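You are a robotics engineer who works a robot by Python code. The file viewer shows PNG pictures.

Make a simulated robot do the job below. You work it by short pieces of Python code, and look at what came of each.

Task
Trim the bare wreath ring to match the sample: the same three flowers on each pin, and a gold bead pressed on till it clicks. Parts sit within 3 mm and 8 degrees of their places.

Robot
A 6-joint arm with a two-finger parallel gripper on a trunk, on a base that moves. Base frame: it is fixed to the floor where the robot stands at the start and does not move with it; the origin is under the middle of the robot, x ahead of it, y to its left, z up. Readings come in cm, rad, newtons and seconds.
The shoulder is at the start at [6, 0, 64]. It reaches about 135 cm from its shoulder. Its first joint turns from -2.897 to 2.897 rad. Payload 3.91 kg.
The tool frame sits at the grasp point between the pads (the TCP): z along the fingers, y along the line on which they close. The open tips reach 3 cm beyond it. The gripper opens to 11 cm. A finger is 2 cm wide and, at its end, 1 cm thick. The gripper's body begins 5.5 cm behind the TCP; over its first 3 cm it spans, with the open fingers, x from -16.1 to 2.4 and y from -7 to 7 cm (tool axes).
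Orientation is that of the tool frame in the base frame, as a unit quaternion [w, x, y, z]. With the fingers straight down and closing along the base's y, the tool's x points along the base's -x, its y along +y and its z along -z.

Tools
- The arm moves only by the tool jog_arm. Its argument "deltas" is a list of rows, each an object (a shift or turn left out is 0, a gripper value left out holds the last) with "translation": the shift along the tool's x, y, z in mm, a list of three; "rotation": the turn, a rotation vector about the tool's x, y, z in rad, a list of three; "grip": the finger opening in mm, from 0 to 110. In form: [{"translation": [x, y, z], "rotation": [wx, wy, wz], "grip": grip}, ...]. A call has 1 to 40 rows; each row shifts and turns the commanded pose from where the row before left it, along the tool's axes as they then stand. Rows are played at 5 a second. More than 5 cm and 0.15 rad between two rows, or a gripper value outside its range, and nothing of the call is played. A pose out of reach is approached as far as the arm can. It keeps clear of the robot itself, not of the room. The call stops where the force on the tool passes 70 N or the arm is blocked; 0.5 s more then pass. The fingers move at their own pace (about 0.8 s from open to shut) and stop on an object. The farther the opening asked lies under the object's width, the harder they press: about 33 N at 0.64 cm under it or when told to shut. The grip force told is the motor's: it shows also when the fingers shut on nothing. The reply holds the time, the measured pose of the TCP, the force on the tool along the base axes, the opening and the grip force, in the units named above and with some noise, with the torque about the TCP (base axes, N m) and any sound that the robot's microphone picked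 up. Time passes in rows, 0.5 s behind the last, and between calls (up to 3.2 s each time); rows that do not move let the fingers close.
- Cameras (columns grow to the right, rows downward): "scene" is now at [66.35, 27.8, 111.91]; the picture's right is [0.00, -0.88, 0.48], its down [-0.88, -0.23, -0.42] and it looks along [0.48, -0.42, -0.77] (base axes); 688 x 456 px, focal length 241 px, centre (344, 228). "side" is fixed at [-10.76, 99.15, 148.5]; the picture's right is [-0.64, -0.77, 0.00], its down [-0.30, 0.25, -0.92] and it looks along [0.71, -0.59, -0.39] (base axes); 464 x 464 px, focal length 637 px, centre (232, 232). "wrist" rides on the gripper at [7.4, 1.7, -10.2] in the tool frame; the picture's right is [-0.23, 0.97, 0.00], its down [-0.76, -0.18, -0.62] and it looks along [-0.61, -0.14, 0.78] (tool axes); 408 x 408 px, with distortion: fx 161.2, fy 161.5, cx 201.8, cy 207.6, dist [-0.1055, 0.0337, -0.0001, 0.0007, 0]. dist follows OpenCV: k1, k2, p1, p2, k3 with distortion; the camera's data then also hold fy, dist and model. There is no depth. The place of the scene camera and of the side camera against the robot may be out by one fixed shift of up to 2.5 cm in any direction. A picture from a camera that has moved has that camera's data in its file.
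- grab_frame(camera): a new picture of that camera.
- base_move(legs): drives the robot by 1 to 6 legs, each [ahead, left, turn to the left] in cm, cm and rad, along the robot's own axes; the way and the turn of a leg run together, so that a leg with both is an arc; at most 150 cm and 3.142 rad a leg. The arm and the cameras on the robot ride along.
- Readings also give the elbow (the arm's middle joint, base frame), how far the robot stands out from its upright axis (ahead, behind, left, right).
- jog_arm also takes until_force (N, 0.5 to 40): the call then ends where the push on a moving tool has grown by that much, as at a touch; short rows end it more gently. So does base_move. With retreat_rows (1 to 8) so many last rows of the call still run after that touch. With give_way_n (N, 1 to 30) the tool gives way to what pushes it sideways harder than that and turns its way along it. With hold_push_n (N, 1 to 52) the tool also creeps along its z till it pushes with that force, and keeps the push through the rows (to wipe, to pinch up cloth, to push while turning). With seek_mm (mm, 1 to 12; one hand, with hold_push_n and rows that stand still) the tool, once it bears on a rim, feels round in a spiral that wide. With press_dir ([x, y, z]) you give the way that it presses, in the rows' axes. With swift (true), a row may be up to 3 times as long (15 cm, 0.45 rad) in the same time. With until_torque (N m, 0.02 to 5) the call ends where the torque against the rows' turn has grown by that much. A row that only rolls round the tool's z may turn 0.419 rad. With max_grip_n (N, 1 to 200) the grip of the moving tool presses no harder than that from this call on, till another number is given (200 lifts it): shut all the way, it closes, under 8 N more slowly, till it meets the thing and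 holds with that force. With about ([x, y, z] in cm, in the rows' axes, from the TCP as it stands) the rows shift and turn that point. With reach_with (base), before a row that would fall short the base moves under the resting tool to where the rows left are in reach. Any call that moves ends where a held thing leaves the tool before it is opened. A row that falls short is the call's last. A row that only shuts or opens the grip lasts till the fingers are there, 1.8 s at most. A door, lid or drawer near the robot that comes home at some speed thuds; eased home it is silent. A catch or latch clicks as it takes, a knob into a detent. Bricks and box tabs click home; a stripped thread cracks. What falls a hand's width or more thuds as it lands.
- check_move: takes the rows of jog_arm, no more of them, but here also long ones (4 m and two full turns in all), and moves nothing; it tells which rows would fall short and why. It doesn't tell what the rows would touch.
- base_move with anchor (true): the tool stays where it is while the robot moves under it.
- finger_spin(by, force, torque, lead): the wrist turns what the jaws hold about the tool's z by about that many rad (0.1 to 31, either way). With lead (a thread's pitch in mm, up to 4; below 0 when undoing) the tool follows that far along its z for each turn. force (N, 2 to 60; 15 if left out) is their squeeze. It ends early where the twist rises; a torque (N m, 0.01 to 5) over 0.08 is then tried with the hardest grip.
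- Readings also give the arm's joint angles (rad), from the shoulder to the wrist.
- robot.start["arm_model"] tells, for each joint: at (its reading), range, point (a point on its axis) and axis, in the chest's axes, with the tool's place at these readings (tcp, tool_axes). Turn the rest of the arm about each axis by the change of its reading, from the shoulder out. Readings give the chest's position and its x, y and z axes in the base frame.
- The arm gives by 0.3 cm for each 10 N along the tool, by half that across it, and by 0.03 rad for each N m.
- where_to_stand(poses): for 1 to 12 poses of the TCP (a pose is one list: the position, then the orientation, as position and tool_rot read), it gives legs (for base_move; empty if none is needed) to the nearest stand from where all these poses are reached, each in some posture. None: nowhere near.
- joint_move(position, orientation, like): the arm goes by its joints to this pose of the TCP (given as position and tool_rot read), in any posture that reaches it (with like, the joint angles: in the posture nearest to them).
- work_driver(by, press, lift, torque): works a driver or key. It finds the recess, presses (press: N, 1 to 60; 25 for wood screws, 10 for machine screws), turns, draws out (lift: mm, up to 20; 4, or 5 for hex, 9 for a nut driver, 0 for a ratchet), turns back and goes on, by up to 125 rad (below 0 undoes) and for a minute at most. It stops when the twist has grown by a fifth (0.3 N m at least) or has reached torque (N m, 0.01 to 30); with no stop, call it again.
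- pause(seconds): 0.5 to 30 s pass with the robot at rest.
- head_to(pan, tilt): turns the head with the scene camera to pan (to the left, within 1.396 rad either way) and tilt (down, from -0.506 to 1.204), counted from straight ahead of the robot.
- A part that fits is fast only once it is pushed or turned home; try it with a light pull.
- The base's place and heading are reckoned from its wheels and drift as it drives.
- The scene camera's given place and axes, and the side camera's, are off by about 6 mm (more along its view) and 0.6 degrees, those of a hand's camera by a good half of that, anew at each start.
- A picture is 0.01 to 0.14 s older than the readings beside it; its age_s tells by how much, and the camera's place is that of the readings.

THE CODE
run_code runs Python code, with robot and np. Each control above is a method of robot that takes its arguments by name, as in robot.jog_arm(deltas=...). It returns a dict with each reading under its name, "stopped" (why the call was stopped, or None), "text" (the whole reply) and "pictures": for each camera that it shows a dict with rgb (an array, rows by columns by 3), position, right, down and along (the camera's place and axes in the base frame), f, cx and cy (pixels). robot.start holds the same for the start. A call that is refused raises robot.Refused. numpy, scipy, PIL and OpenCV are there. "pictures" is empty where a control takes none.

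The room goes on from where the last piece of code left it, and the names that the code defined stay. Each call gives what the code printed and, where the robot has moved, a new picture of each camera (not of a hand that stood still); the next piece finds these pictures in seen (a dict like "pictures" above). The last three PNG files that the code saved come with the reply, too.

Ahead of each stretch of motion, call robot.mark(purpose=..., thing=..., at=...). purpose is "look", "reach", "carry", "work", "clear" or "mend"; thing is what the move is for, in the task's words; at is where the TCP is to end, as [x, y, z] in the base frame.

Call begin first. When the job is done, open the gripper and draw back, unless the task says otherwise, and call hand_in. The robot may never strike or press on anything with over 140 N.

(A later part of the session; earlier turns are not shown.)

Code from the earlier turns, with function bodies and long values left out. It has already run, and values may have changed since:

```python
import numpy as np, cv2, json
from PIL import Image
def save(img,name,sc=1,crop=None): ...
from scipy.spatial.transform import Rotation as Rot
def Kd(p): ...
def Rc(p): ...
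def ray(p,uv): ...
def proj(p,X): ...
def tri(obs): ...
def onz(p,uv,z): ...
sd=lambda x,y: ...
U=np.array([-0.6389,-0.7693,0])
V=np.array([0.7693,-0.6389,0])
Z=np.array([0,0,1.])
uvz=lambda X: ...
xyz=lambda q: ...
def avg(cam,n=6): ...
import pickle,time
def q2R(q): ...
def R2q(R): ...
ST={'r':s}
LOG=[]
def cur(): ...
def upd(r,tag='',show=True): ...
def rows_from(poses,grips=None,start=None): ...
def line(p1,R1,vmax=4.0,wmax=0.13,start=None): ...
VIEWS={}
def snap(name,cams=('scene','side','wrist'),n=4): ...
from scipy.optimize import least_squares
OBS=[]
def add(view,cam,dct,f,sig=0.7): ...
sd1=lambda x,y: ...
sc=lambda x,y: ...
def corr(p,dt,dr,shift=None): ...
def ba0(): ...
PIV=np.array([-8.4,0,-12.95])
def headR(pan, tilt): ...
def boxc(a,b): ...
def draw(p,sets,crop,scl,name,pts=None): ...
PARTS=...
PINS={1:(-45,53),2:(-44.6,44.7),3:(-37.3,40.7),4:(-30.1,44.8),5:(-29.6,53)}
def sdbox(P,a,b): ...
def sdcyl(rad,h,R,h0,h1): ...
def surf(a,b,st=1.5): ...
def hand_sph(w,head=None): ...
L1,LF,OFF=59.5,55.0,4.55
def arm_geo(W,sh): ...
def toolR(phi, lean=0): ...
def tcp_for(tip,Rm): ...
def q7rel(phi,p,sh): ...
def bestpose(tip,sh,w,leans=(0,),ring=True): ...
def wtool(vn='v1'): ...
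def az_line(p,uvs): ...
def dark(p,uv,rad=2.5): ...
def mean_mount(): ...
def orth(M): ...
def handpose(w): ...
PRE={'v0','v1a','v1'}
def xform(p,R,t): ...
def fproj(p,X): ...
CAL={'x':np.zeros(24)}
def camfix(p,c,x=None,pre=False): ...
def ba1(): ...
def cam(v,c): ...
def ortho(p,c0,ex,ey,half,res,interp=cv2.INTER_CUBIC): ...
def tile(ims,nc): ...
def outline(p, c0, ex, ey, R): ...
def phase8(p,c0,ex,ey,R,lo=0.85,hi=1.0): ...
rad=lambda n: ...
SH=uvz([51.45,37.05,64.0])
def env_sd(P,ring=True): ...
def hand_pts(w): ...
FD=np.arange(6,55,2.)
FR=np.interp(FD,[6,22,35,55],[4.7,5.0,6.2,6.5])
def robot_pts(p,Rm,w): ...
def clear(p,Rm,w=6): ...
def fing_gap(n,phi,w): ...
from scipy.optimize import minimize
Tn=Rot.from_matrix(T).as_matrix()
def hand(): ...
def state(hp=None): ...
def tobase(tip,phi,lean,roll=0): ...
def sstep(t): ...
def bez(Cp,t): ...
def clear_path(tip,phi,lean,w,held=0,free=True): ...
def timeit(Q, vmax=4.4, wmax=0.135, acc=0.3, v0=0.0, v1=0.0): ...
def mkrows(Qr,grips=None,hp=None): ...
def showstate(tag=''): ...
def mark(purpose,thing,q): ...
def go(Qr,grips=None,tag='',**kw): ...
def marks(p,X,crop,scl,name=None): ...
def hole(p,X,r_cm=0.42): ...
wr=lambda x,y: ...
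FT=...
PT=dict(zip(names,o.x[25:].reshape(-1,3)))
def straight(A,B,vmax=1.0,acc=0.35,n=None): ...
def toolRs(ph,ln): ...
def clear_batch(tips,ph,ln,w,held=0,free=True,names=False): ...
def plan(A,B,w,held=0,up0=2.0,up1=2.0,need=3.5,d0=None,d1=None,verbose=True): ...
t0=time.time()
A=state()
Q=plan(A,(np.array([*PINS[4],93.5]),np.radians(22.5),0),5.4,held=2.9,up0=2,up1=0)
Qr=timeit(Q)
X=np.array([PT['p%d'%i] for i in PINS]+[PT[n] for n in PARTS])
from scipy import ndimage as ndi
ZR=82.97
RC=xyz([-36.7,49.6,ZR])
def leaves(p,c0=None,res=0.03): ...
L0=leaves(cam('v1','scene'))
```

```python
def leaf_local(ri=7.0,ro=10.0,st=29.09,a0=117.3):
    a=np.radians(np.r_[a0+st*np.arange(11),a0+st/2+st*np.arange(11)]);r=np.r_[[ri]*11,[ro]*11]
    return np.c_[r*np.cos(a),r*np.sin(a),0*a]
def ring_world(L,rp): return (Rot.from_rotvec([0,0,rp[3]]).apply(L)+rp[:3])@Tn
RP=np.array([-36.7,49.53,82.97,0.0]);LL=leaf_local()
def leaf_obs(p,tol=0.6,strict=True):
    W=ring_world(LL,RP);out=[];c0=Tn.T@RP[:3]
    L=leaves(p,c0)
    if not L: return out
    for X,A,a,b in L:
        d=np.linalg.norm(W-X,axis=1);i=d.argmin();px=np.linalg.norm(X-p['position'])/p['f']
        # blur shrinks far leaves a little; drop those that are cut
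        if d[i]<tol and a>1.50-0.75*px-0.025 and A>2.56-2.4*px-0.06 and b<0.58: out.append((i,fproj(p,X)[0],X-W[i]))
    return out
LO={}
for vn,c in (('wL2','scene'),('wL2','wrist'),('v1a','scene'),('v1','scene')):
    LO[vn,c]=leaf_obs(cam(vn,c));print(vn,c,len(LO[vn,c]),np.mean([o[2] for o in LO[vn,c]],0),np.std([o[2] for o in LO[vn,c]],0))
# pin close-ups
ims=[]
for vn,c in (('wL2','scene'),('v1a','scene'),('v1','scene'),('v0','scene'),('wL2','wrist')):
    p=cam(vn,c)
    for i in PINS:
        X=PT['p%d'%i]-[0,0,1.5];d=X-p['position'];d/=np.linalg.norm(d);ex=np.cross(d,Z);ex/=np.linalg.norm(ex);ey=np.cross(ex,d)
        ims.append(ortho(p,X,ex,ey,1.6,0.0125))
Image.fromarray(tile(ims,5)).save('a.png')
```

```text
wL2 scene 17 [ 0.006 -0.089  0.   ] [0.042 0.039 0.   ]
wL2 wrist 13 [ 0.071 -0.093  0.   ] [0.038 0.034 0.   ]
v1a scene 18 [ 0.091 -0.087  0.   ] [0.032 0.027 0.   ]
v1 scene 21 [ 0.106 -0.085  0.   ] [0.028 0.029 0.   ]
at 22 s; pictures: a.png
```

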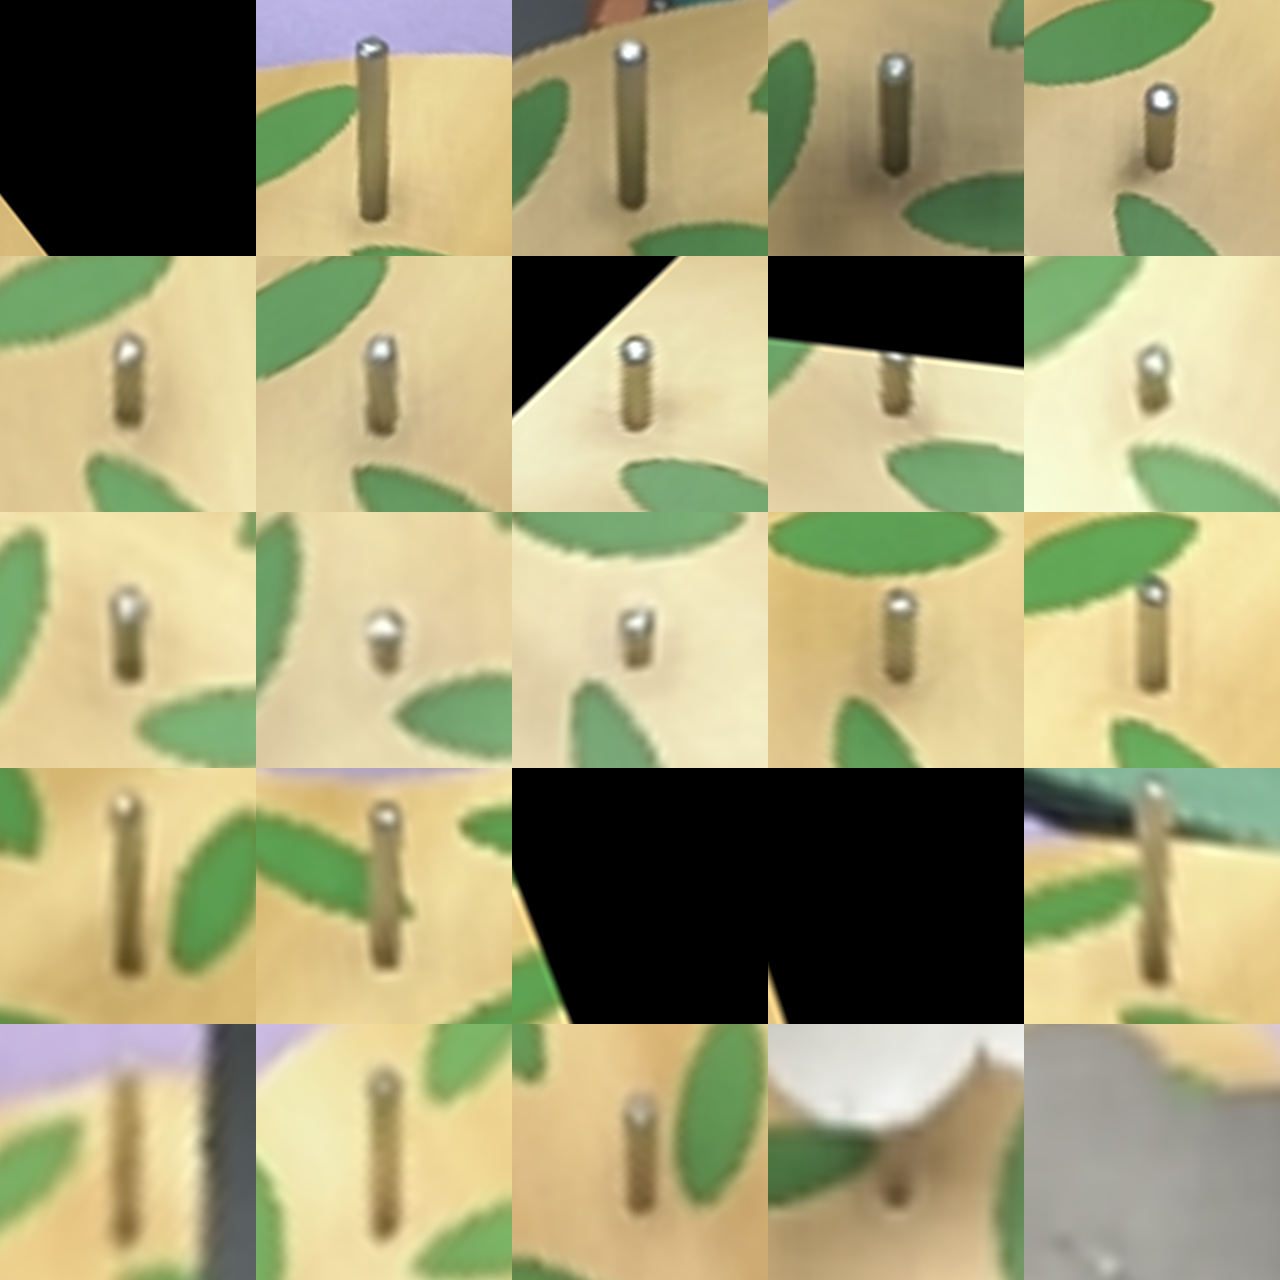

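```python
rowsv=(('wL2','scene'),('v1a','scene'),('v1','scene'),('v0','scene'),('wL2','wrist'))
PO=[]
def patch2uv(x,y,base=False):
    ri,ci=int(y//256),int(x//256);vn,c=rowsv[ri];p=cam(vn,c);X=PT['p%d'%(ci+1)]-[0,0,1.5];d=X-p['position'];d/=np.linalg.norm(d);ex=np.cross(d,Z);ex/=np.linalg.norm(ex);ey=np.cross(ex,d)
    a=(x%256-127.5)*.0125;b=-(y%256-127.5)*.0125+(0.19*abs(d[2]) if base else 0)
    PO.append((vn,c,ci,int(not base),fproj(p,X+a*ex+b*ey)[0]))
for t in [(372,48),(630,51),(896,68),(1161,99),(128,350),(380,351),(636,350),(1154,361),(128,605),(384,628),(637,623),(900,605),(1153,592),(126,804),(385,817),(1153,790),(384,1084),(639,1110)]: patch2uv(*t)
for t in [(373,222),(632,210),(895,176),(1159,171),(125,1247),(384,1240),(641,1215),(896,1206),(128,428),(382,436),(637,432),(897,417),(129,684),(900,685),(1153,693),(129,976),(386,970),(1155,986)]: patch2uv(*t,base=True)
OBS[:]=[o for o in OBS if o[2] not in('p1','p2','p3','p4','p5')]
for c,ns in (('scene',['pinkS','blackS']),('wrist',['tealM','yellowS','yellowM'])):
    for n in ns:
        p=cam('wL1',c);uv=hole(p,PT[n]);print(c,n,uv-fproj(p,PT[n])[0]);OBS.append(('wL1',c,n,uv,1.0 if c=='scene' else 0.3))
p=cam('wL2','wrist');OBS.append(('wL2','wrist','orangeM',hole(p,PT['orangeM']),0.4))
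def rel(p,hp):
    return np.r_[hp[1].inv().apply(p['position']-hp[0]),(hp[1].inv()*orth(Rc(p))).as_rotvec()]
hp=handpose(VIEWS['wL0']['wrist']);RIG={c:rel(cam('wL0',c),hp) for c in('wrist','scene')};print(RIG)
INTR={c:{k:v for k,v in VIEWS['wL0'][c].items() if k in('f','fy','cx','cy','dist')} for c in('wrist','scene')}
def rigcam(c,hp,rig=None,rgb=None):
    t=(rig or RIG)[c];q=dict(INTR[c]);q['position']=hp[0]+hp[1].apply(t[:3]);q['right'],q['down'],q['along']=(hp[1]*Rot.from_rotvec(t[3:])).as_matrix().T
    if rgb is not None: q['rgb']=rgb
    return q
HI=(np.zeros(3),Rot.identity())
def held_hole(v,guess=(0,0,2.43)):
    ps_=[rigcam(c,HI,rgb=v[c]['rgb']) for c in('scene','wrist')];uv=[hole(p,np.array(guess)) for p in ps_]
    return tri(list(zip(ps_,uv))),uv
for vn in('wL1','wL2'): print(vn,held_hole(VIEWS[vn]))
HH=[held_hole(VIEWS[vn])[1] for vn in('wL1','wL2')]
OLD={'v0','v1a','v1','v2a'}
def pins_local(rp,st,a3): a=np.radians(a3+st*(np.arange(5)-2));return np.c_[rp*np.cos(a),rp*np.sin(a),0*a]
def ba2(x0=None):
    names=sorted({o[2] for o in OBS}); names=[n for n in names if sum(o[2]==n for o in OBS)>1]
    vs=sorted({o[0] for o in OBS}|{k[0] for k in LO});G={}
    for v,c,n,uv,sg in OBS:
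        if n in names: G.setdefault((v,c),[]).append((names.index(n),uv,sg))
    N=len(names)
    for (v,c),L in LO.items():
        for i,uv,_ in L: G.setdefault((v,c),[]).append((N+i,uv,0.15))
    for v,c,i,top,uv in PO: G.setdefault((v,c),[]).append((N+22+i+5*top,uv,0.3))
    G={k:(np.array([a[0] for a in g]),np.array([a[1] for a in g]),np.array([a[2] for a in g])) for k,g in G.items()}
    flo=[i for i,n in enumerate(names) if n in PARTS and not n.startswith('bead')]
    HP={v:handpose(VIEWS[v]['wrist']) for v in vs};nv=len(vs)
    # 0:24 old model, 24 flower z, 25:37 rig, 37:41 ring pose, 41:49 ring shape, 49: views, points
    def unpack(x):
        rig={'wrist':x[25:31],'scene':x[31:37]};dv=x[49:49+6*nv].reshape(-1,6);hps={};Cs={}
        Rp=Rot.from_rotvec([0,0,x[23]]);c0=np.array([70,10,0.]);tp=c0-Rp.apply(c0)+[x[21],x[22],0]
        for j,v in enumerate(vs):
            p,R=HP[v];dR=Rot.from_rotvec(dv[j,3:]);h=(p+dv[j,:3],dR*R)
            if v in PRE: h=(Rp.apply(h[0])+tp,Rp*h[1])
            hps[v]=h
            for c in('scene','wrist','side'):
                if (v,c) not in G and not(c=='side' and v in('v0','v2')): continue
                if c=='side': Cs[v,c]=camfix(VIEWS[v][c],c,x)
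                elif c=='scene' and v in OLD:
                    q=xform(camfix(VIEWS[v][c],c,x),dR,p+dv[j,:3]-dR.apply(p));Cs[v,c]=xform(q,Rp,tp) if v in PRE else q
                else: Cs[v,c]=rigcam(c,h,rig)
        pl=pins_local(*x[45:48]);X=np.vstack([x[49+6*nv:].reshape(-1,3),ring_world(np.vstack([leaf_local(*x[41:45]),pl,pl+[0,0,x[48]]]),x[37:41])])
        return rig,dv,hps,Cs,X
    def res(x,det=False):
        rig,dv,hps,Cs,X=unpack(x);r=[];dd={}
        for k,(i,uv,sg) in G.items():
            e=(fproj(Cs[k],X[i])-uv)/sg[:,None];r.append(e.ravel());dd[k]=round(float(np.sqrt((e**2).mean())),2)
        ft=[]
        for v,c,P,uv in FT: ft.append((fproj(Cs[v,c],hps[v][0]+hps[v][1].apply(P))[0]-uv)/(2.0 if c=='scene' else 1.0))
        r+=ft;rc=[rigcam(c,HI,rig) for c in('scene','wrist')];hh=[]
        for uv in HH:
            (o1,d1),(o2,d2)=ray(rc[0],uv[0]),ray(rc[1],uv[1]);n=np.cross(d1,d2);hh.append((o2-o1)@n/np.linalg.norm(n)/0.015)
        r.append(np.array(hh))
        pr=np.r_[[.6]*3,[.01]*3,[.3]*3,[.005]*3,[1.5]*3,[.01]*3,[1.2]*3,2,2,.03]
        r+=[x[:24]/pr,(X[flo,2]-x[24])/0.06,(dv/np.r_[[.05]*3,[.002]*3]).ravel(),[(x[44]-117.3)/0.01]]
        if det: return dd,np.array(ft).T,hh
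        return np.concatenate(r)
    if x0 is None: x0=np.r_[CAL['x'],80.8,RIG['wrist'],RIG['scene'],RP,7,10,29.09,117.3,8.5,58.2,-90,2.95,np.zeros(6*nv),np.array([PT[n] for n in names]).ravel()]
    o=least_squares(res,x0,loss='soft_l1',x_scale='jac',max_nfev=14)
    print(*res(o.x,True),sep='\n');return o.x,names,vs,unpack(o.x)
t0=time.time();xb,names,vs,(rig,dv,hps,Cs,XX)=ba2();print(time.time()-t0)
print(rig,xb[24],xb[37:41],xb[41:49]);print(vs);print(dv*[1,1,1,1000,1000,1000])
```

```text
scene pinkS [-2.161  1.635]
scene blackS [-2.701 -2.589]
wrist tealM [0.606 0.398]
wrist yellowS [0.707 0.075]
wrist yellowM [ 1.324 -1.189]
{'wrist': array([ 7.269,  1.689, -9.836, -0.493, -0.608,  1.722]), 'scene': array([-6.56 , -0.127, -2.45 , -0.327,  0.323, -1.546])}
wL1 ((array([-0.01 , -0.03 ,  2.488]), [0.02, 0.02]), [array([341.787, 362.797]), array([200.684, 185.08 ])])
wL2 ((array([-0.025, -0.061,  2.523]), [0.03, 0.03]), [array([343.365, 361.472]), array([200.569, 185.053])])
{('v0', 'scene'): 0.82, ('v1a', 'scene'): 0.91, ('v1', 'scene'): 0.8, ('v1', 'side'): 0.52, ('v0', 'wrist'): 0.89, ('v2a', 'scene'): 0.39, ('v2', 'scene'): 0.54, ('v2', 'wrist'): 0.73, ('v1', 'wrist'): 0.78, ('wL0', 'scene'): 0.33, ('wL0', 'wrist'): 0.59, ('wL1', 'scene'): 0.38, ('wL1', 'wrist'): 0.79, ('wL2', 'wrist'): 0.83, ('wL2', 'scene'): 0.9}
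[[ 1.088  1.737  1.274 -0.071  1.116  1.703 -0.212 -0.333 -0.472 -0.916  0.6   -0.466 -0.054  0.53   0.922 -1.21  -2.466  1.329  0.932 -0.86 ]
 [-1.165 -0.181 -1.357 -0.308 -0.105  0.238 -0.199  0.762 -0.053 -0.247 -0.136 -0.242 -0.383 -0.391  0.832 -0.541  0.723 -0.262  1.149  0.348]]
[np.float64(0.8166899887420137), np.float64(-1.3674299854010448)]
18.54120421409607
{'wrist': array([ 7.265,  1.681, -9.785, -0.492, -0.609,  1.723]), 'scene': array([-6.542, -0.11 , -2.461, -0.328,  0.322, -1.547])} 80.77358021380964 [-36.693  49.593  82.96    0.003] [  6.992   9.997  29.035 117.306   8.505  58.045 -89.982   2.965]
['v0', 'v1', 'v1a', 'v2', 'v2a', 'wL0', 'wL1', 'wL2']
[[-0.024  0.017 -0.024 -0.386 -0.418  0.302]
 [-0.014  0.007  0.01   0.521  0.036 -0.192]
 [-0.007  0.011 -0.005  0.477  0.485 -0.251]
 [ 0.014 -0.026 -0.053  1.202 -0.519  0.364]
 [ 0.013 -0.009 -0.013 -0.208 -0.502 -0.001]
 [ 0.005  0.001 -0.016 -0.648  0.088  0.218]
 [-0.031 -0.001  0.05  -2.806 -0.195 -0.661]
 [-0.064  0.062  0.087  3.791  1.648 -2.132]]
at 22 s; pictures: none, as the robot has not moved
```

```python
for vn in('v2','wL0','wL1','wL2'):
    hp=handpose(VIEWS[vn]['wrist']);Rr=hp[1].inv()*orth(Rc(VIEWS[vn]['scene']))
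    print(vn,VIEWS[vn]['r']['head pan, tilt'],np.round((Rr*orth(Rc(VIEWS['v2']['scene'])).inv()*handpose(VIEWS['v2']['wrist'])[1]).as_rotvec(),4).tolist(),hp[1].inv().apply(VIEWS[vn]['scene']['position']-hp[0]),uvz(hp[0])-uvz(VIEWS[vn]['r']['position']))
a=VIEWS['wL1']['scene']['rgb'];b=VIEWS['wL2']['scene']['rgb']
def shift(a,b,box):
    f=lambda im:cv2.GaussianBlur(im[box[1]:box[3],box[0]:box[2]].astype(np.float32).mean(2),(0,0),.7)
    hpass=lambda g:g-cv2.GaussianBlur(g,(0,0),3)
    Wm=np.eye(2,3,dtype=np.float32);cc,Wm=cv2.findTransformECC(hpass(f(a)),hpass(f(b)),Wm,cv2.MOTION_TRANSLATION,(3,100,1e-6),None,1);return Wm[:,2],cc
print(shift(a,b,(205,395,235,450)),shift(a,b,(445,395,470,450)),shift(a,b,(310,335,375,385)))
Image.fromarray(np.vstack([a[270:456,170:520],b[270:456,170:520]])).resize((1400,1488),Image.BICUBIC).save('a.png')
```

```text
v2 [0.002, 0.419] [-0.0, 0.0, 0.0] [-5.873  0.002 -0.879] [-0.023 -0.076  0.141]
wL0 [0.002, 0.419] [0.0022, -0.0006, 0.0018] [-5.921 -0.067 -0.896] [-0.1   -0.055  0.089]
wL1 [0.002, 0.419] [0.0021, -0.0011, 0.0012] [-5.857 -0.054 -0.928] [-0.036 -0.086  0.053]
wL2 [0.002, 0.419] [0.0015, -0.0006, 0.0011] [-5.828 -0.034 -0.944] [-0.136 -0.015 -0.074]
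Traceback (most recent call last):
  File "code26", line 10, in <module>
    print(shift(a,b,(205,395,235,450)),shift(a,b,(445,395,470,450)),shift(a,b,(310,335,375,385)))
          ~~~~~^^^^^^^^^^^^^^^^^^^^^^^
  File "code26", line 9, in shift
    Wm=np.eye(2,3,dtype=np.float32);cc,Wm=cv2.findTransformECC(hpass(f(a)),hpass(f(b)),Wm,cv2.MOTION_TRANSLATION,(3,100,1e-6),None,1);return Wm[:,2],cc
                                          ~~~~~~~~~~~~~~~~~~~~^^^^^^^^^^^^^^^^^^^^^^^^^^^^^^^^^^^^^^^^^^^^^^^^^^^^^^^^^^^^^^^^^^^^^^^
cv2.error: OpenCV(4.12.0) /io/opencv/modules/video/src/ecc.cpp:589: error: (-7:Iterations do not converge) The algorithm stopped before its convergence. The correlation is going to be minimized. Images may be uncorrelated or non-overlapped in function 'findTransformECC'
at 22 s; pictures: none, as the robot has not moved
```

```python
def crp(im,box,scl): return np.array(Image.fromarray(im).crop(box).resize((int((box[2]-box[0])*scl),int((box[3]-box[1])*scl)),Image.BICUBIC))
def gam(im,g=0.6): return (255*(im/255.)**g).astype(np.uint8)
A_=crp(gam(a),(190,275,500,440),4.5);B_=crp(gam(b),(190,275,500,440),4.5);im=np.vstack([A_,B_]).copy()
for x in range(0,im.shape[1],100): im[:,x]=(0,255,0)
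for y in range(0,A_.shape[0],100): im[y]=(0,255,0);im[y+A_.shape[0]]=(0,255,0)
Image.fromarray(im).save('a.png')
```

```text
at 22 s; pictures: a.png
```

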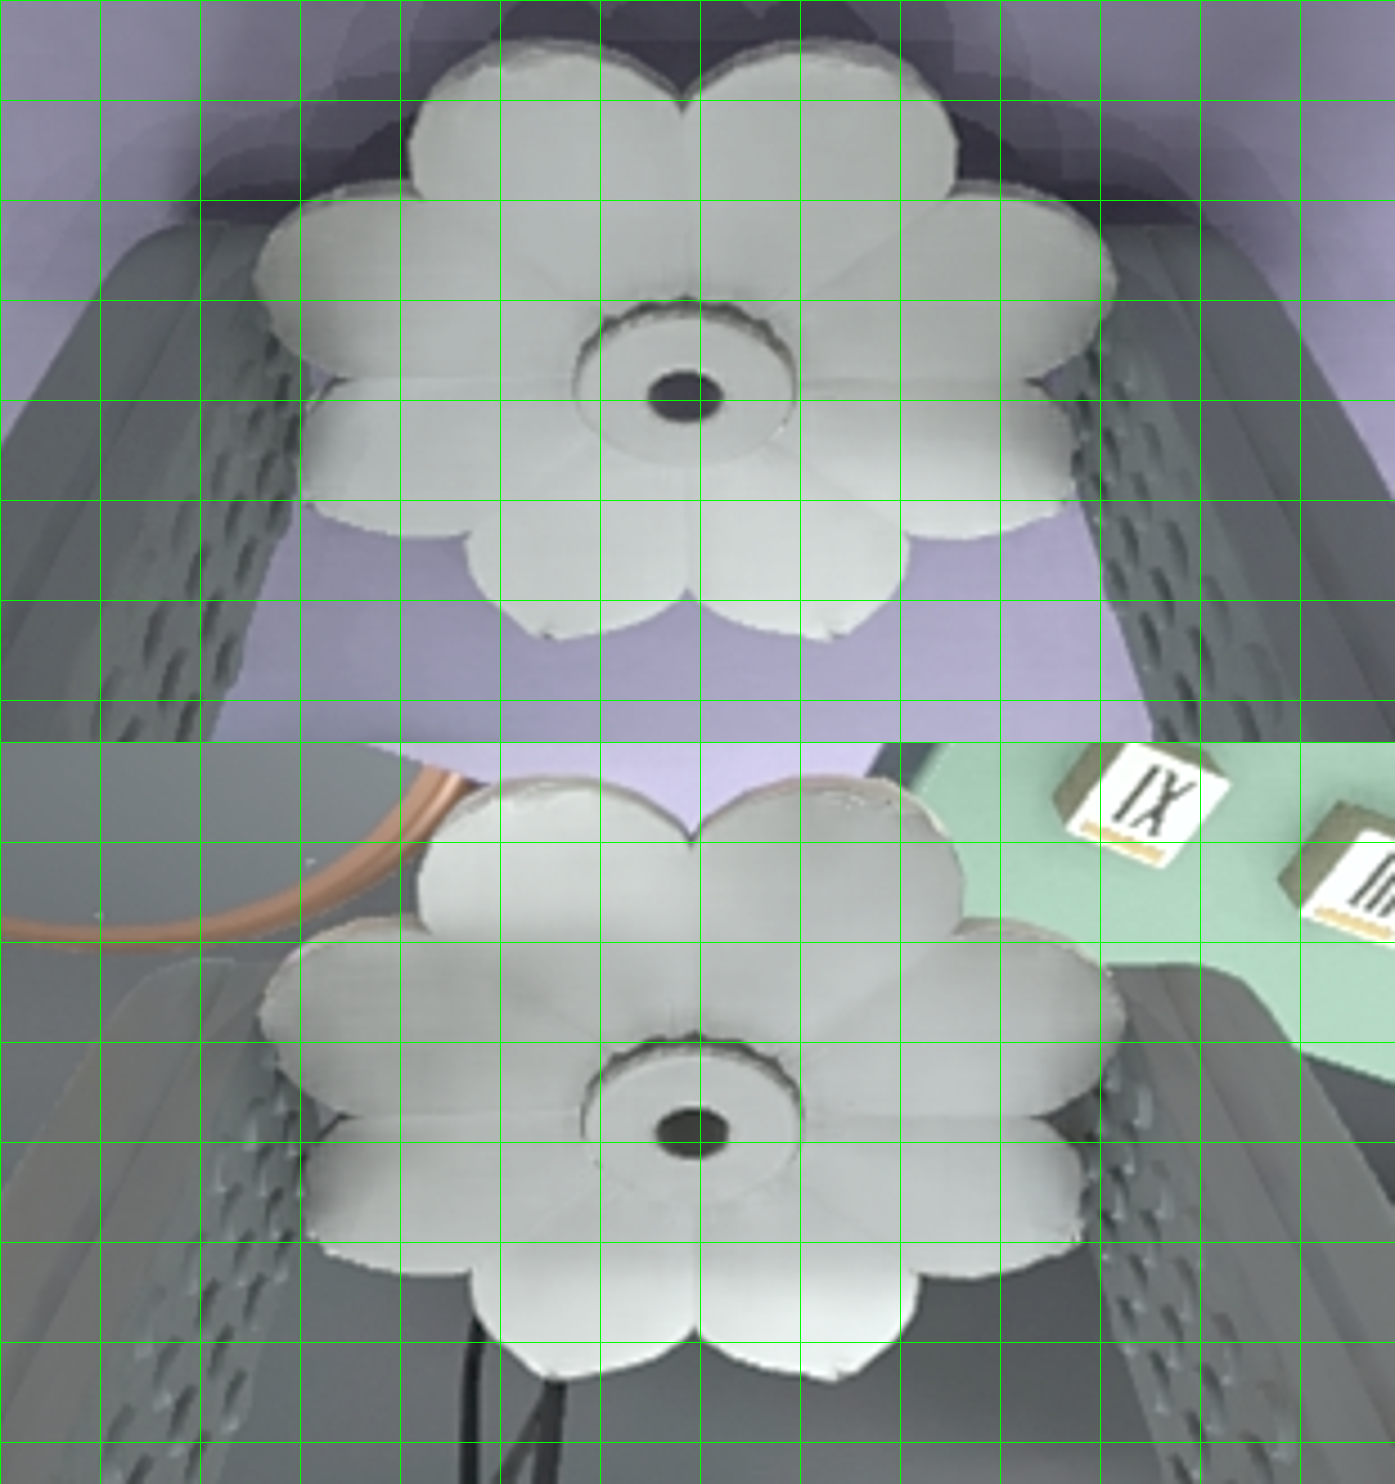

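```python
def rigcam(c,hp,rig=None,rgb=None,dev=None):
    t=(rig or RIG)[c];q=dict(INTR[c]);pos=t[:3];R=Rot.from_rotvec(t[3:])
    if dev is not None and c=='scene':
        dR=Rot.from_rotvec(dev);pos=PIV+dR.apply(pos-PIV);R=dR*R
    q['position']=hp[0]+hp[1].apply(pos);q['right'],q['down'],q['along']=(hp[1]*R).as_matrix().T
    if rgb is not None: q['rgb']=rgb
    return q
HH={'wL1':HH[0],'wL2':HH[1]} if isinstance(HH,list) else HH
RP=xb[37:41].copy();RIG=rig;LL=leaf_local(7,10,29.02,117.3)
for n,X in zip(names,XX): PT[n]=X
def ba2():
    names=sorted({o[2] for o in OBS}); names=[n for n in names if sum(o[2]==n for o in OBS)>1]
    vs=sorted({o[0] for o in OBS}|{k[0] for k in LO});G={}
    for v,c,n,uv,sg in OBS:
        if n in names: G.setdefault((v,c),[]).append((names.index(n),uv,sg))
    N=len(names)
    for (v,c),L in LO.items():
        for i,uv,_ in L: G.setdefault((v,c),[]).append((N+i,uv,0.15))
    for v,c,i,top,uv in PO: G.setdefault((v,c),[]).append((N+22+i+5*top,uv,0.3))
    G={k:(np.array([a[0] for a in g]),np.array([a[1] for a in g]),np.array([a[2] for a in g])) for k,g in G.items()}
    flo=[i for i,n in enumerate(names) if n in PARTS and not n.startswith('bead')]
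    HP={v:handpose(VIEWS[v]['wrist']) for v in vs};nv=len(vs)
    def unpack(x):
        rig={'wrist':x[25:31],'scene':x[31:37]};dv=x[49:49+9*nv].reshape(-1,9);hps={};Cs={}
        Rp=Rot.from_rotvec([0,0,x[23]]);c0=np.array([70,10,0.]);tp=c0-Rp.apply(c0)+[x[21],x[22],0]
        for j,v in enumerate(vs):
            p,R=HP[v];dR=Rot.from_rotvec(dv[j,3:6]);h=(p+dv[j,:3],dR*R)
            if v in PRE: h=(Rp.apply(h[0])+tp,Rp*h[1])
            hps[v]=h
            for c in('scene','wrist','side'):
                if (v,c) not in G and not(c=='side' and v in('v0','v2')): continue
                if c=='side': Cs[v,c]=camfix(VIEWS[v][c],c,x)
                elif c=='scene' and v in OLD:
                    q=camfix(VIEWS[v][c],c,x);pv=p+R.apply(PIV);dH=Rot.from_rotvec(R.apply(dv[j,6:]));q=xform(q,dH,pv-dH.apply(pv))
                    q=xform(q,dR,p+dv[j,:3]-dR.apply(p));Cs[v,c]=xform(q,Rp,tp) if v in PRE else q
                else: Cs[v,c]=rigcam(c,h,rig,dev=dv[j,6:])
        pl=pins_local(*x[45:48]);X=np.vstack([x[49+9*nv:].reshape(-1,3),ring_world(np.vstack([leaf_local(*x[41:45]),pl,pl+[0,0,x[48]]]),x[37:41])])
        return rig,dv,hps,Cs,X
    def res(x,det=False):
        rig,dv,hps,Cs,X=unpack(x);r=[];dd={}
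        for k,(i,uv,sg) in G.items():
            e=(fproj(Cs[k],X[i])-uv)/sg[:,None];r.append(e.ravel());dd[k]=round(float(np.sqrt((e**2).mean())),2)
        ft=[]
        for v,c,P,uv in FT: ft.append((fproj(Cs[v,c],hps[v][0]+hps[v][1].apply(P))[0]-uv)/(2.0 if c=='scene' else 1.0))
        r+=ft;hh=[]
        for v,uv in HH.items():
            (o1,d1),(o2,d2)=ray(Cs[v,'scene'],uv[0]),ray(Cs[v,'wrist'],uv[1]);n=np.cross(d1,d2);hh.append((o2-o1)@n/np.linalg.norm(n)/0.015)
        r.append(np.array(hh))
        pr=np.r_[[.6]*3,[.01]*3,[.3]*3,[.005]*3,[1.5]*3,[.01]*3,[1.2]*3,2,2,.03]
        r+=[x[:24]/pr,(X[flo,2]-x[24])/0.06,(dv/np.r_[[.05]*3,[.002]*3,.003,.003,.0015]).ravel(),[(x[44]-117.3)/0.01,(x[41]-7)/.005,(x[42]-10)/.005]]
        if det: return dd,np.array(ft).T,np.array(hh)
        return np.concatenate(r)
    x0=np.r_[CAL['x'],80.8,RIG['wrist'],RIG['scene'],RP,7,10,29.02,117.3,8.5,58.0,-90,2.97,np.zeros(9*nv),np.array([PT[n] for n in names]).ravel()]
    o=least_squares(res,x0,loss='soft_l1',x_scale='jac',max_nfev=14)
    print(*res(o.x,True),sep='\n');return o.x,names,vs,unpack(o.x)
def commit():
    global RP,RIG,LL,PL,PINH
    RP=xb[37:41].copy();RIG={k:v.copy() for k,v in rig.items()};LL=leaf_local(*xb[41:45]);PL=pins_local(*xb[45:48]);PINH=xb[48];CAL['x']=xb[:24].copy()
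    for n,X in zip(names,XX): PT[n]=X
    for n in PARTS: PARTS[n]=tuple((Tn@PT[n])[:2])
    for i in PINS: PINS[i]=tuple((Tn@ring_world(PL,RP)[i-1])[:2])
xb,names,vs,(rig,dv,hps,Cs,XX)=ba2();commit()
print(rig,xb[24],xb[37:41],xb[41:49]);print(vs);print(dv*np.r_[1,1,1,[1000]*6]);print(PINS)
def localize(v,guess=None,use_hole=True,verbose=True):
    h0=handpose(v['wrist']);x=np.zeros(12);x[9:]=guess if guess is not None else (0,0,2.5);g0=x[9:].copy()
    def cams(x):
        h=(h0[0]+x[:3],Rot.from_rotvec(x[3:6])*h0[1]);return h,[rigcam(c,h,rgb=v[c]['rgb'],dev=x[6:9]) for c in('scene','wrist')]
    for it in range(2):
        h,cs=cams(x);Ls=[leaf_obs(p) for p in cs];W=ring_world(LL,RP)
        uv=[hole(p,h[0]+h[1].apply(x[9:])) for p in cs] if use_hole else None
        def res(x,det=False):
            h,cs=cams(x);r=[];d=[]
            for p,L in zip(cs,Ls):
                if L:
                    X=W[[l[0] for l in L]];sg=np.maximum(0.15,0.012*p['f']/((X-p['position'])@p['along']))
                    e=(fproj(p,X)-np.array([l[1] for l in L]))/sg[:,None];r.append(e.ravel());d.append((len(L),round(float(np.sqrt((e**2).mean())),2)))
            if uv is not None:
                for p,q in zip(cs,uv): r.append((fproj(p,h[0]+h[1].apply(x[9:]))[0]-q)/0.25);d.append(r[-1].round(1))
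            if det: return d
            return np.concatenate(r+[x[:9]/np.r_[.2,.2,.08,[.003]*3,.003,.003,.0015],(x[9:]-g0)/0.3])
        o=least_squares(res,x,loss='soft_l1',x_scale=np.r_[[.1]*3,[.003]*6,[.1]*3]);x=o.x
    h,cs=cams(x);Hw=Tn@(h[0]+h[1].apply(x[9:]))
    if verbose: print('loc: d',Tn@x[:3],'mrad',x[3:9]*1000,'hole in hand',x[9:],'fit',res(x,True))
    return {'h':h,'cs':cs,'hole':Hw,'inhand':x[9:].copy(),'h0':h0}
Lz=localize(VIEWS['wL2']);print(Lz['hole'],PINS[4],state(Lz['h']))
```

```text
{('v0', 'scene'): 0.85, ('v1a', 'scene'): 0.76, ('v1', 'scene'): 0.59, ('v1', 'side'): 0.52, ('v0', 'wrist'): 0.73, ('v2a', 'scene'): 0.33, ('v2', 'scene'): 0.45, ('v2', 'wrist'): 0.47, ('v1', 'wrist'): 0.63, ('wL0', 'scene'): 0.28, ('wL0', 'wrist'): 0.36, ('wL1', 'scene'): 0.27, ('wL1', 'wrist'): 0.52, ('wL2', 'wrist'): 0.73, ('wL2', 'scene'): 0.56}
[[ 0.026  0.739  0.602 -0.663  0.781  1.363 -0.64  -0.765 -0.203 -0.649  0.777 -0.237  0.145  0.435  0.789 -1.065 -2.358  0.966  0.567 -1.285]
 [-0.456  0.606 -0.826  0.243 -0.263  0.066 -0.127  0.811 -0.162 -0.352 -0.463 -0.345 -0.477  0.046  1.326  0.042  1.349 -0.378  1.017  0.376]]
[-0.077 -2.325]
{'wrist': array([ 7.278,  1.725, -9.787, -0.492, -0.611,  1.721]), 'scene': array([-6.543, -0.106, -2.45 , -0.327,  0.321, -1.547])} 80.77023069780338 [-36.721  49.731  82.951   0.01 ] [  6.998  10.001  28.981 117.3     8.511  57.944 -90.297   2.96 ]
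['v0', 'v1', 'v1a', 'v2', 'v2a', 'wL0', 'wL1', 'wL2']
[[-0.015  0.026 -0.024 -0.492  0.198  0.184  1.2   -1.454  0.477]
 [-0.002 -0.012  0.001 -0.182 -1.109 -0.907 -1.249  0.545 -0.013]
 [ 0.017 -0.012  0.011  0.074  0.436 -0.301  0.385  0.541  0.078]
 [-0.017 -0.008 -0.044  3.686  0.7    0.504  2.571 -0.835 -0.439]
 [ 0.011  0.006 -0.017  0.166 -0.372  0.86  -0.642 -2.288 -0.415]
 [ 0.017  0.006 -0.016 -0.201  0.522  0.128 -0.205 -0.455 -0.592]
 [-0.012 -0.011  0.042 -2.879 -0.364 -0.198 -0.909  0.196  0.476]
 [ 0.002  0.008  0.077  0.361 -1.008 -0.913 -0.915  1.135  0.553]]
{1: (np.float64(-44.395849239699196), np.float64(53.408334953953485)), 2: (np.float64(-43.910613548201475), np.float64(45.17789549510408)), 3: (np.float64(-36.67750705786634), np.float64(41.220907011223915)), 4: (np.float64(-29.48491244989817), np.float64(45.25106459716465)), 5: (np.float64(-29.083191375255158), np.float64(53.486002820386254))}
loc: d [-0.014 -0.012  0.081] mrad [-0.349 -1.17  -0.96  -0.926  1.156  0.497] hole in hand [-0.003 -0.046  2.512] fit [(17, 0.37), (13, 0.78), array([-0.3, -0. ]), array([-1.5,  0.2])]
[-29.299  45.024  93.805] (np.float64(-29.48491244989817), np.float64(45.25106459716465)) (array([-29.342,  45.005,  93.317]), np.float64(0.3921136242607657), np.float64(-0.004733591536935073), np.float64(-8.042179752082677e-05))
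at 22 s; pictures: none, as the robot has not moved
```

```python
def go(Qr,grips=None,tag='',hp=None,**kw):
    rows=mkrows(Qr,grips,hp);r=upd(robot.jog_arm(deltas=rows,**kw),tag,show=False)
    t,ph,ln,ro=state()
    ex={k:v for k,v in r.items() if k not in STD}
    print(tag,'t',r['time'],'tip',t,'err',t-Qr[-1,:3],'ang',np.degrees([(ph-Qr[-1,3]+np.pi)%(2*np.pi)-np.pi,ln-Qr[-1,4],ro]).round(2),'F',r['contact_force'],'w',r['grip_width'],'gf',r['grasp_force'],'stop',r['stopped'],ex or '');return r
STD={'stopped','text','time','position','tool_rot','contact_force','ft_torque','grip_width','grasp_force','joint angles','elbow','robot x, y, heading','stands out','chest position','chest axes','head pan, tilt','pictures',"joints allow a turn about the tool's z of"}
def tip_for(hole_w,inhand,phi,lean): return np.array(hole_w)+toolR(phi,lean)@(np.array([0,0,3.])-inhand)
ZPIN=RP[2]+PINH;HUB=0.82
phi=np.radians(22.7)
Qr=straight(state(Lz['h']),(tip_for([*PINS[4],ZPIN+0.3+HUB],Lz['inhand'],phi,0),phi,0),vmax=2.0)
r=go(Qr,None,'hover',hp=Lz['h'])
v=snap('wL3',('scene','wrist'),4);Lz=localize(v,Lz['inhand']);print('hole-pin',Lz['hole']-[*PINS[4],ZPIN])
def overlay(v,Lz,extra=None):
    X=np.vstack([ring_world(np.vstack([LL,PL+[0,0,PINH]]),RP),Tn.T@Lz['hole']])
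    a=marks(Lz['cs'][0],X[(X-Lz['cs'][0]['position'])@Lz['cs'][0]['along']>1],(0,0,688,456),1.4);b=marks(Lz['cs'][1],X,(90,60,330,260),456*1.4/200)
    h=min(a.shape[0],b.shape[0]);Image.fromarray(np.hstack([a[:h],b[:h]])).save('a.png')
overlay(v,Lz)
```

```text
hover t 23.3 tip [-29.661  45.503  86.565] err [-0.135  0.272  0.022] ang [-0.27 -0.19  0.02] F [-0.4, 1.1, -0.7] w 5.29 gf 9.6 stop None 
loc: d [ 0.017 -0.122  0.078] mrad [-0.222 -0.379  0.634 -1.85   2.246  1.263] hole in hand [ 0.005 -0.026  2.497] fit [(10, 1.08), (11, 0.83), array([-0.2, -0. ]), array([-0.7,  0.1])]
hole-pin [-0.134  0.134  1.236]
at 23 s; pictures: scene, wrist, side, a.png
```

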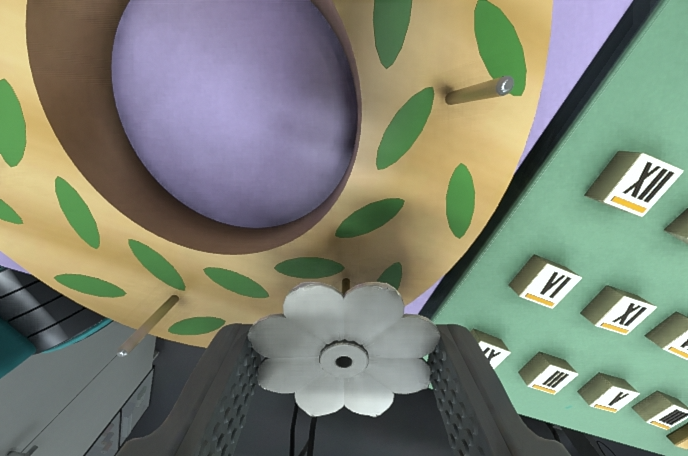

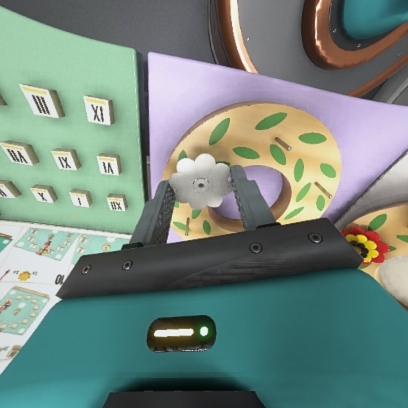

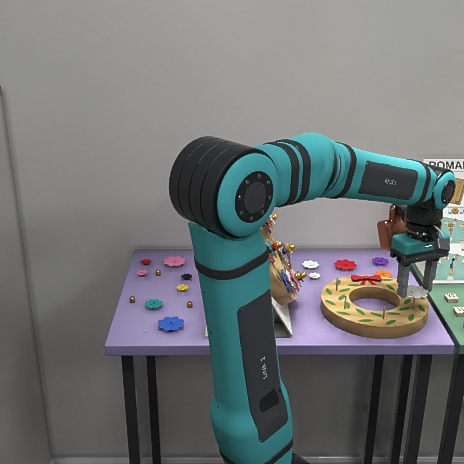

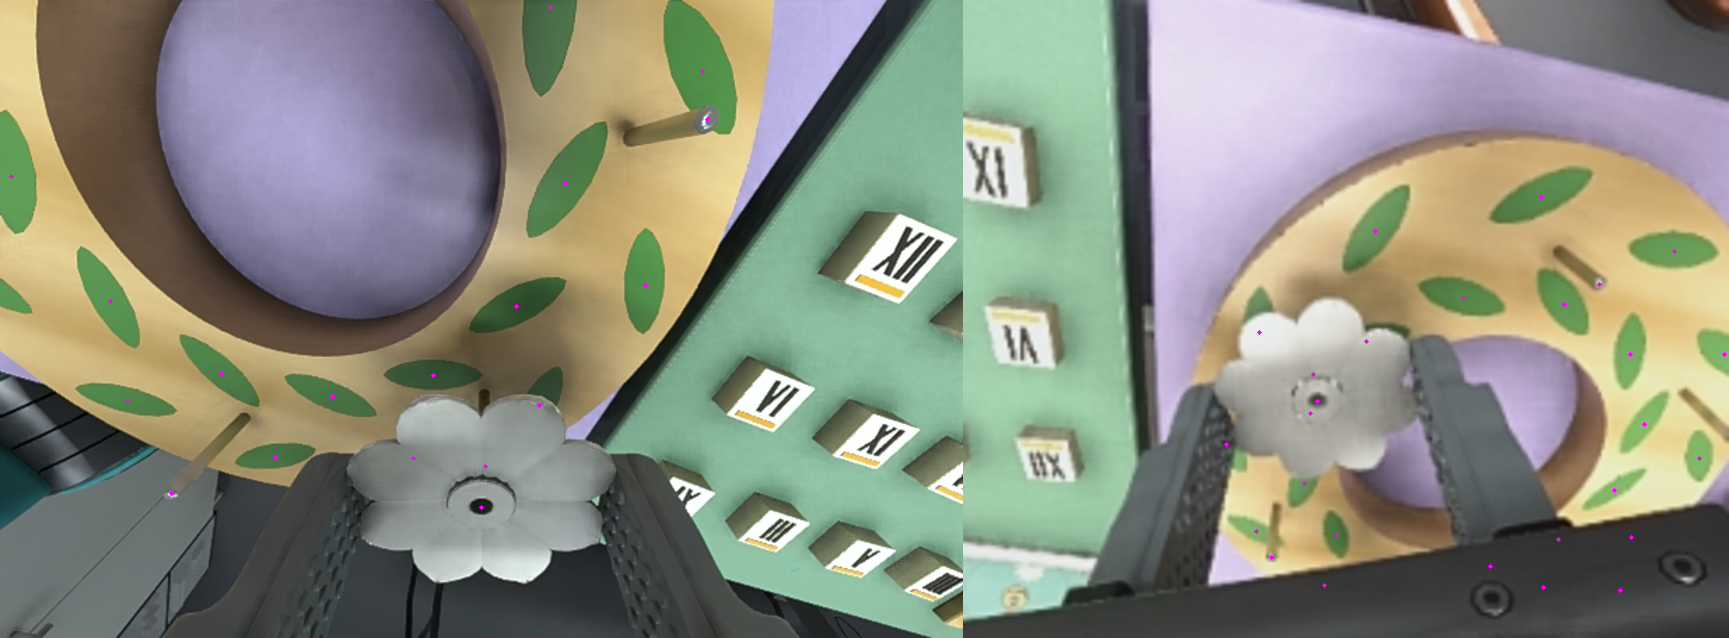

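```python
showstate('before')
r=upd(robot.pause(seconds=0.5),'pause');showstate('after')
v=snap('wL4',('scene','wrist'),4);Lz=localize(v,Lz['inhand']);print('hole-pin',Lz['hole']-[*PINS[4],ZPIN])
for tag,l in LOG[-4:]: print(tag,l['joint angles'],l['robot x, y, heading'],l['chest position'],l['chest axes'][0])
```

```text
before tip [-29.661  45.503  86.565] phi 22.43 lean -0.19 roll 0.02
pause t 23.8 uvz [-29.573  45.297  89.52 ] F [-0.2, -0.1, 0.1] w 5.29 gf 9.9 stop None
    {'mean force': [-0.2, 0.64, -0.53]}
after tip [-29.599  45.353  86.57 ] phi 22.44 lean -0.16 roll 0.00
loc: d [-0.079  0.006  0.011] mrad [-0.928 -0.531  0.308 -1.34   2.233  1.264] hole in hand [ 0.006 -0.033  2.497] fit [(10, 1.17), (10, 0.84), array([-0.3, -0. ]), array([-1.3,  0.1])]
hole-pin [-0.159  0.117  1.174]
grasp [0.192, -0.084, 0.0, 2.101, 0.002, 1.122, -0.024] [45.21, 37.01, 0.017] [51.45, 37.09, 64.02] [0.9999, 0.0151, -0.0025]
carry [1.546, -0.272, 0.0, 2.028, 0.005, 1.384, -1.23] [45.2, 37.01, 0.017] [51.47, 36.95, 63.97] [0.9999, 0.0151, -0.001]
hover [1.534, -0.253, 0.0, 2.135, 0.005, 1.257, -1.22] [45.21, 37.01, 0.017] [51.47, 36.94, 63.97] [0.9999, 0.0151, -0.001]
pause [1.534, -0.253, 0.0, 2.136, 0.005, 1.257, -1.22] [45.21, 37.01, 0.017] [51.47, 36.95, 63.97] [0.9999, 0.0151, -0.001]
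at 24 s; pictures: scene, wrist, side
```

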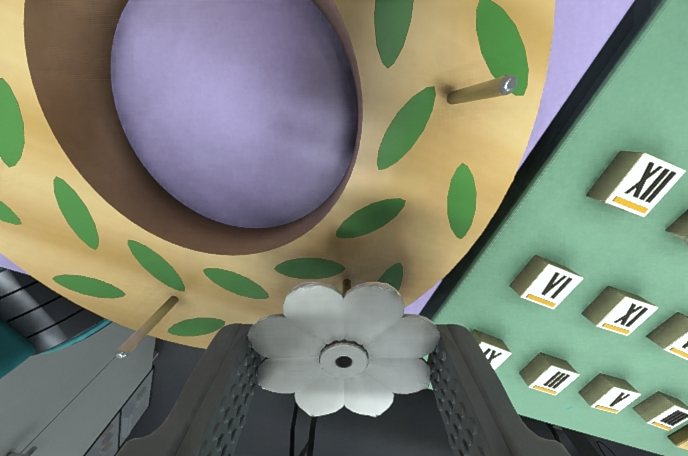

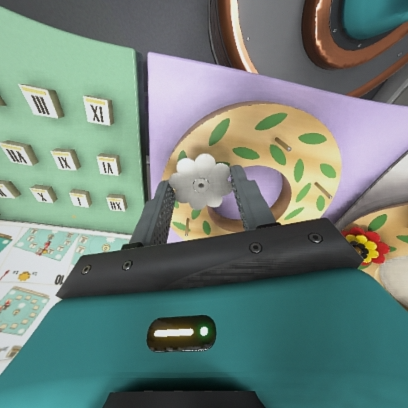

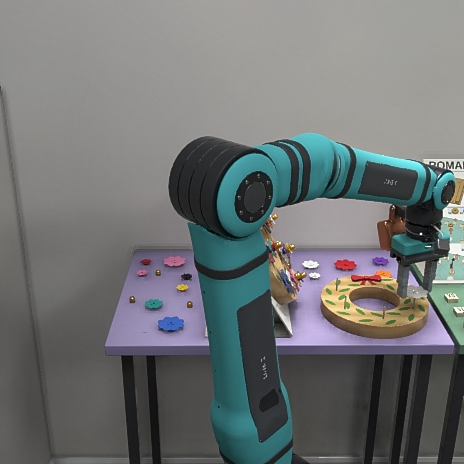

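```python
A=state(Lz['h']);Qr=straight(A,(tip_for([*PINS[4],ZPIN+0.2+HUB],Lz['inhand'],A[1],A[2]),A[1],A[2]),n=3)
r=go(Qr,None,'align',hp=Lz['h'])
v=snap('wL5',('scene','wrist'),4);Lz=localize(v,Lz['inhand']);print('hole-pin',Lz['hole']-[*PINS[4],ZPIN],r['joint angles'])
```

```text
align t 24.4 tip [-29.471  45.093  86.533] err [ 0.047 -0.153  0.105] ang [ 0.03 -0.04  0.05] F [-0.5, -0.7, 0.5] w 5.29 gf 10.1 stop None 
loc: d [-0.086  0.107 -0.047] mrad [-0.346  0.237 -0.934 -1.887  2.166  0.229] hole in hand [ 0.004 -0.033  2.497] fit [(9, 0.42), (11, 1.21), array([-0.3, -0. ]), array([-1.1,  0.1])]
hole-pin [-0.039 -0.045  1.078] [1.539, -0.253, 0.0, 2.138, 0.005, 1.255, -1.223]
at 24 s; pictures: scene, wrist, side
```

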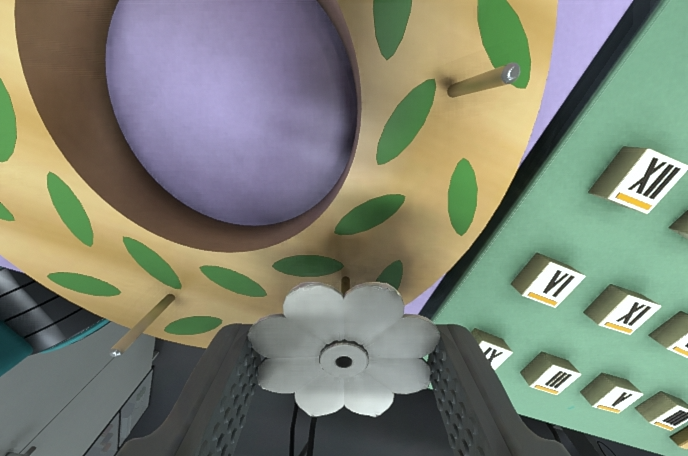

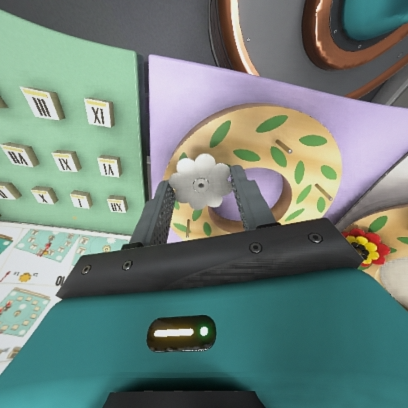

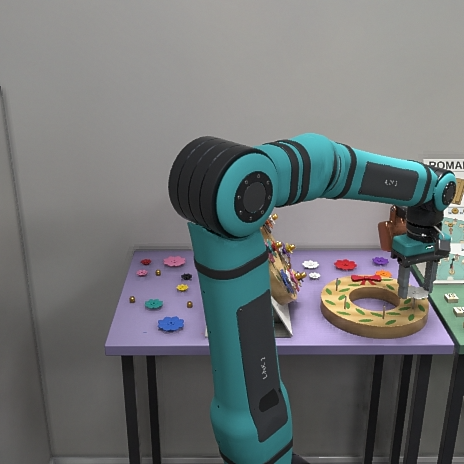

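```python
def insert_rows(Lz,pin,zhole):
    A=state(Lz['h']);B=tip_for([*PINS[pin],zhole],Lz['inhand'],A[1],A[2]);D=A[0][2]-B[2]
    gap=Lz['hole'][2]-HUB-ZPIN;dz=[0.02,max(0.04,gap-0.15)]
    while dz[-1]<D-1e-6:
        st=0.15 if dz[-1]<gap+0.25 else min(0.45,max(0.12,(D-dz[-1])*0.5));dz.append(min(D,dz[-1]+st))
    Q=np.array([[B[0],B[1],A[0][2]-d,A[1],A[2]] for d in dz]);Q[0,:2]=A[0][:2]+(B[:2]-A[0][:2])*0.8
    return Q
Qr=insert_rows(Lz,4,RP[2]+HUB+0.04);print(Qr[:,2])
r=go(Qr,None,'insert',hp=Lz['h'],until_force=3)
v=snap('wL6',('scene','wrist'),4);L2=localize(v,Lz['inhand'],use_hole=False);print('hole-pin',L2['hole']-[*PINS[4],RP[2]])
save(v['scene']['rgb'],'a.png',4,(170,200,520,456))
```

```text
[86.465 86.377 86.227 86.077 85.927 85.477 85.027 84.577 84.127 83.717 83.513 83.393 83.308]
insert t 27.3 tip [-29.438  45.29   83.3  ] err [ 0.08   0.045 -0.007] ang [0.   0.08 0.02] F [-2.2, 0.0, 0.3] w 5.29 gf 10.3 stop None 
loc: d [-0.126 -0.014  0.02 ] mrad [-1.873  0.218 -0.503 -2.124  2.873  0.434] hole in hand [ 0.004 -0.033  2.497] fit [(5, 0.91), (9, 1.1)]
hole-pin [-0.043  0.035  0.873]
at 27 s; pictures: scene, wrist, side, a.png
```

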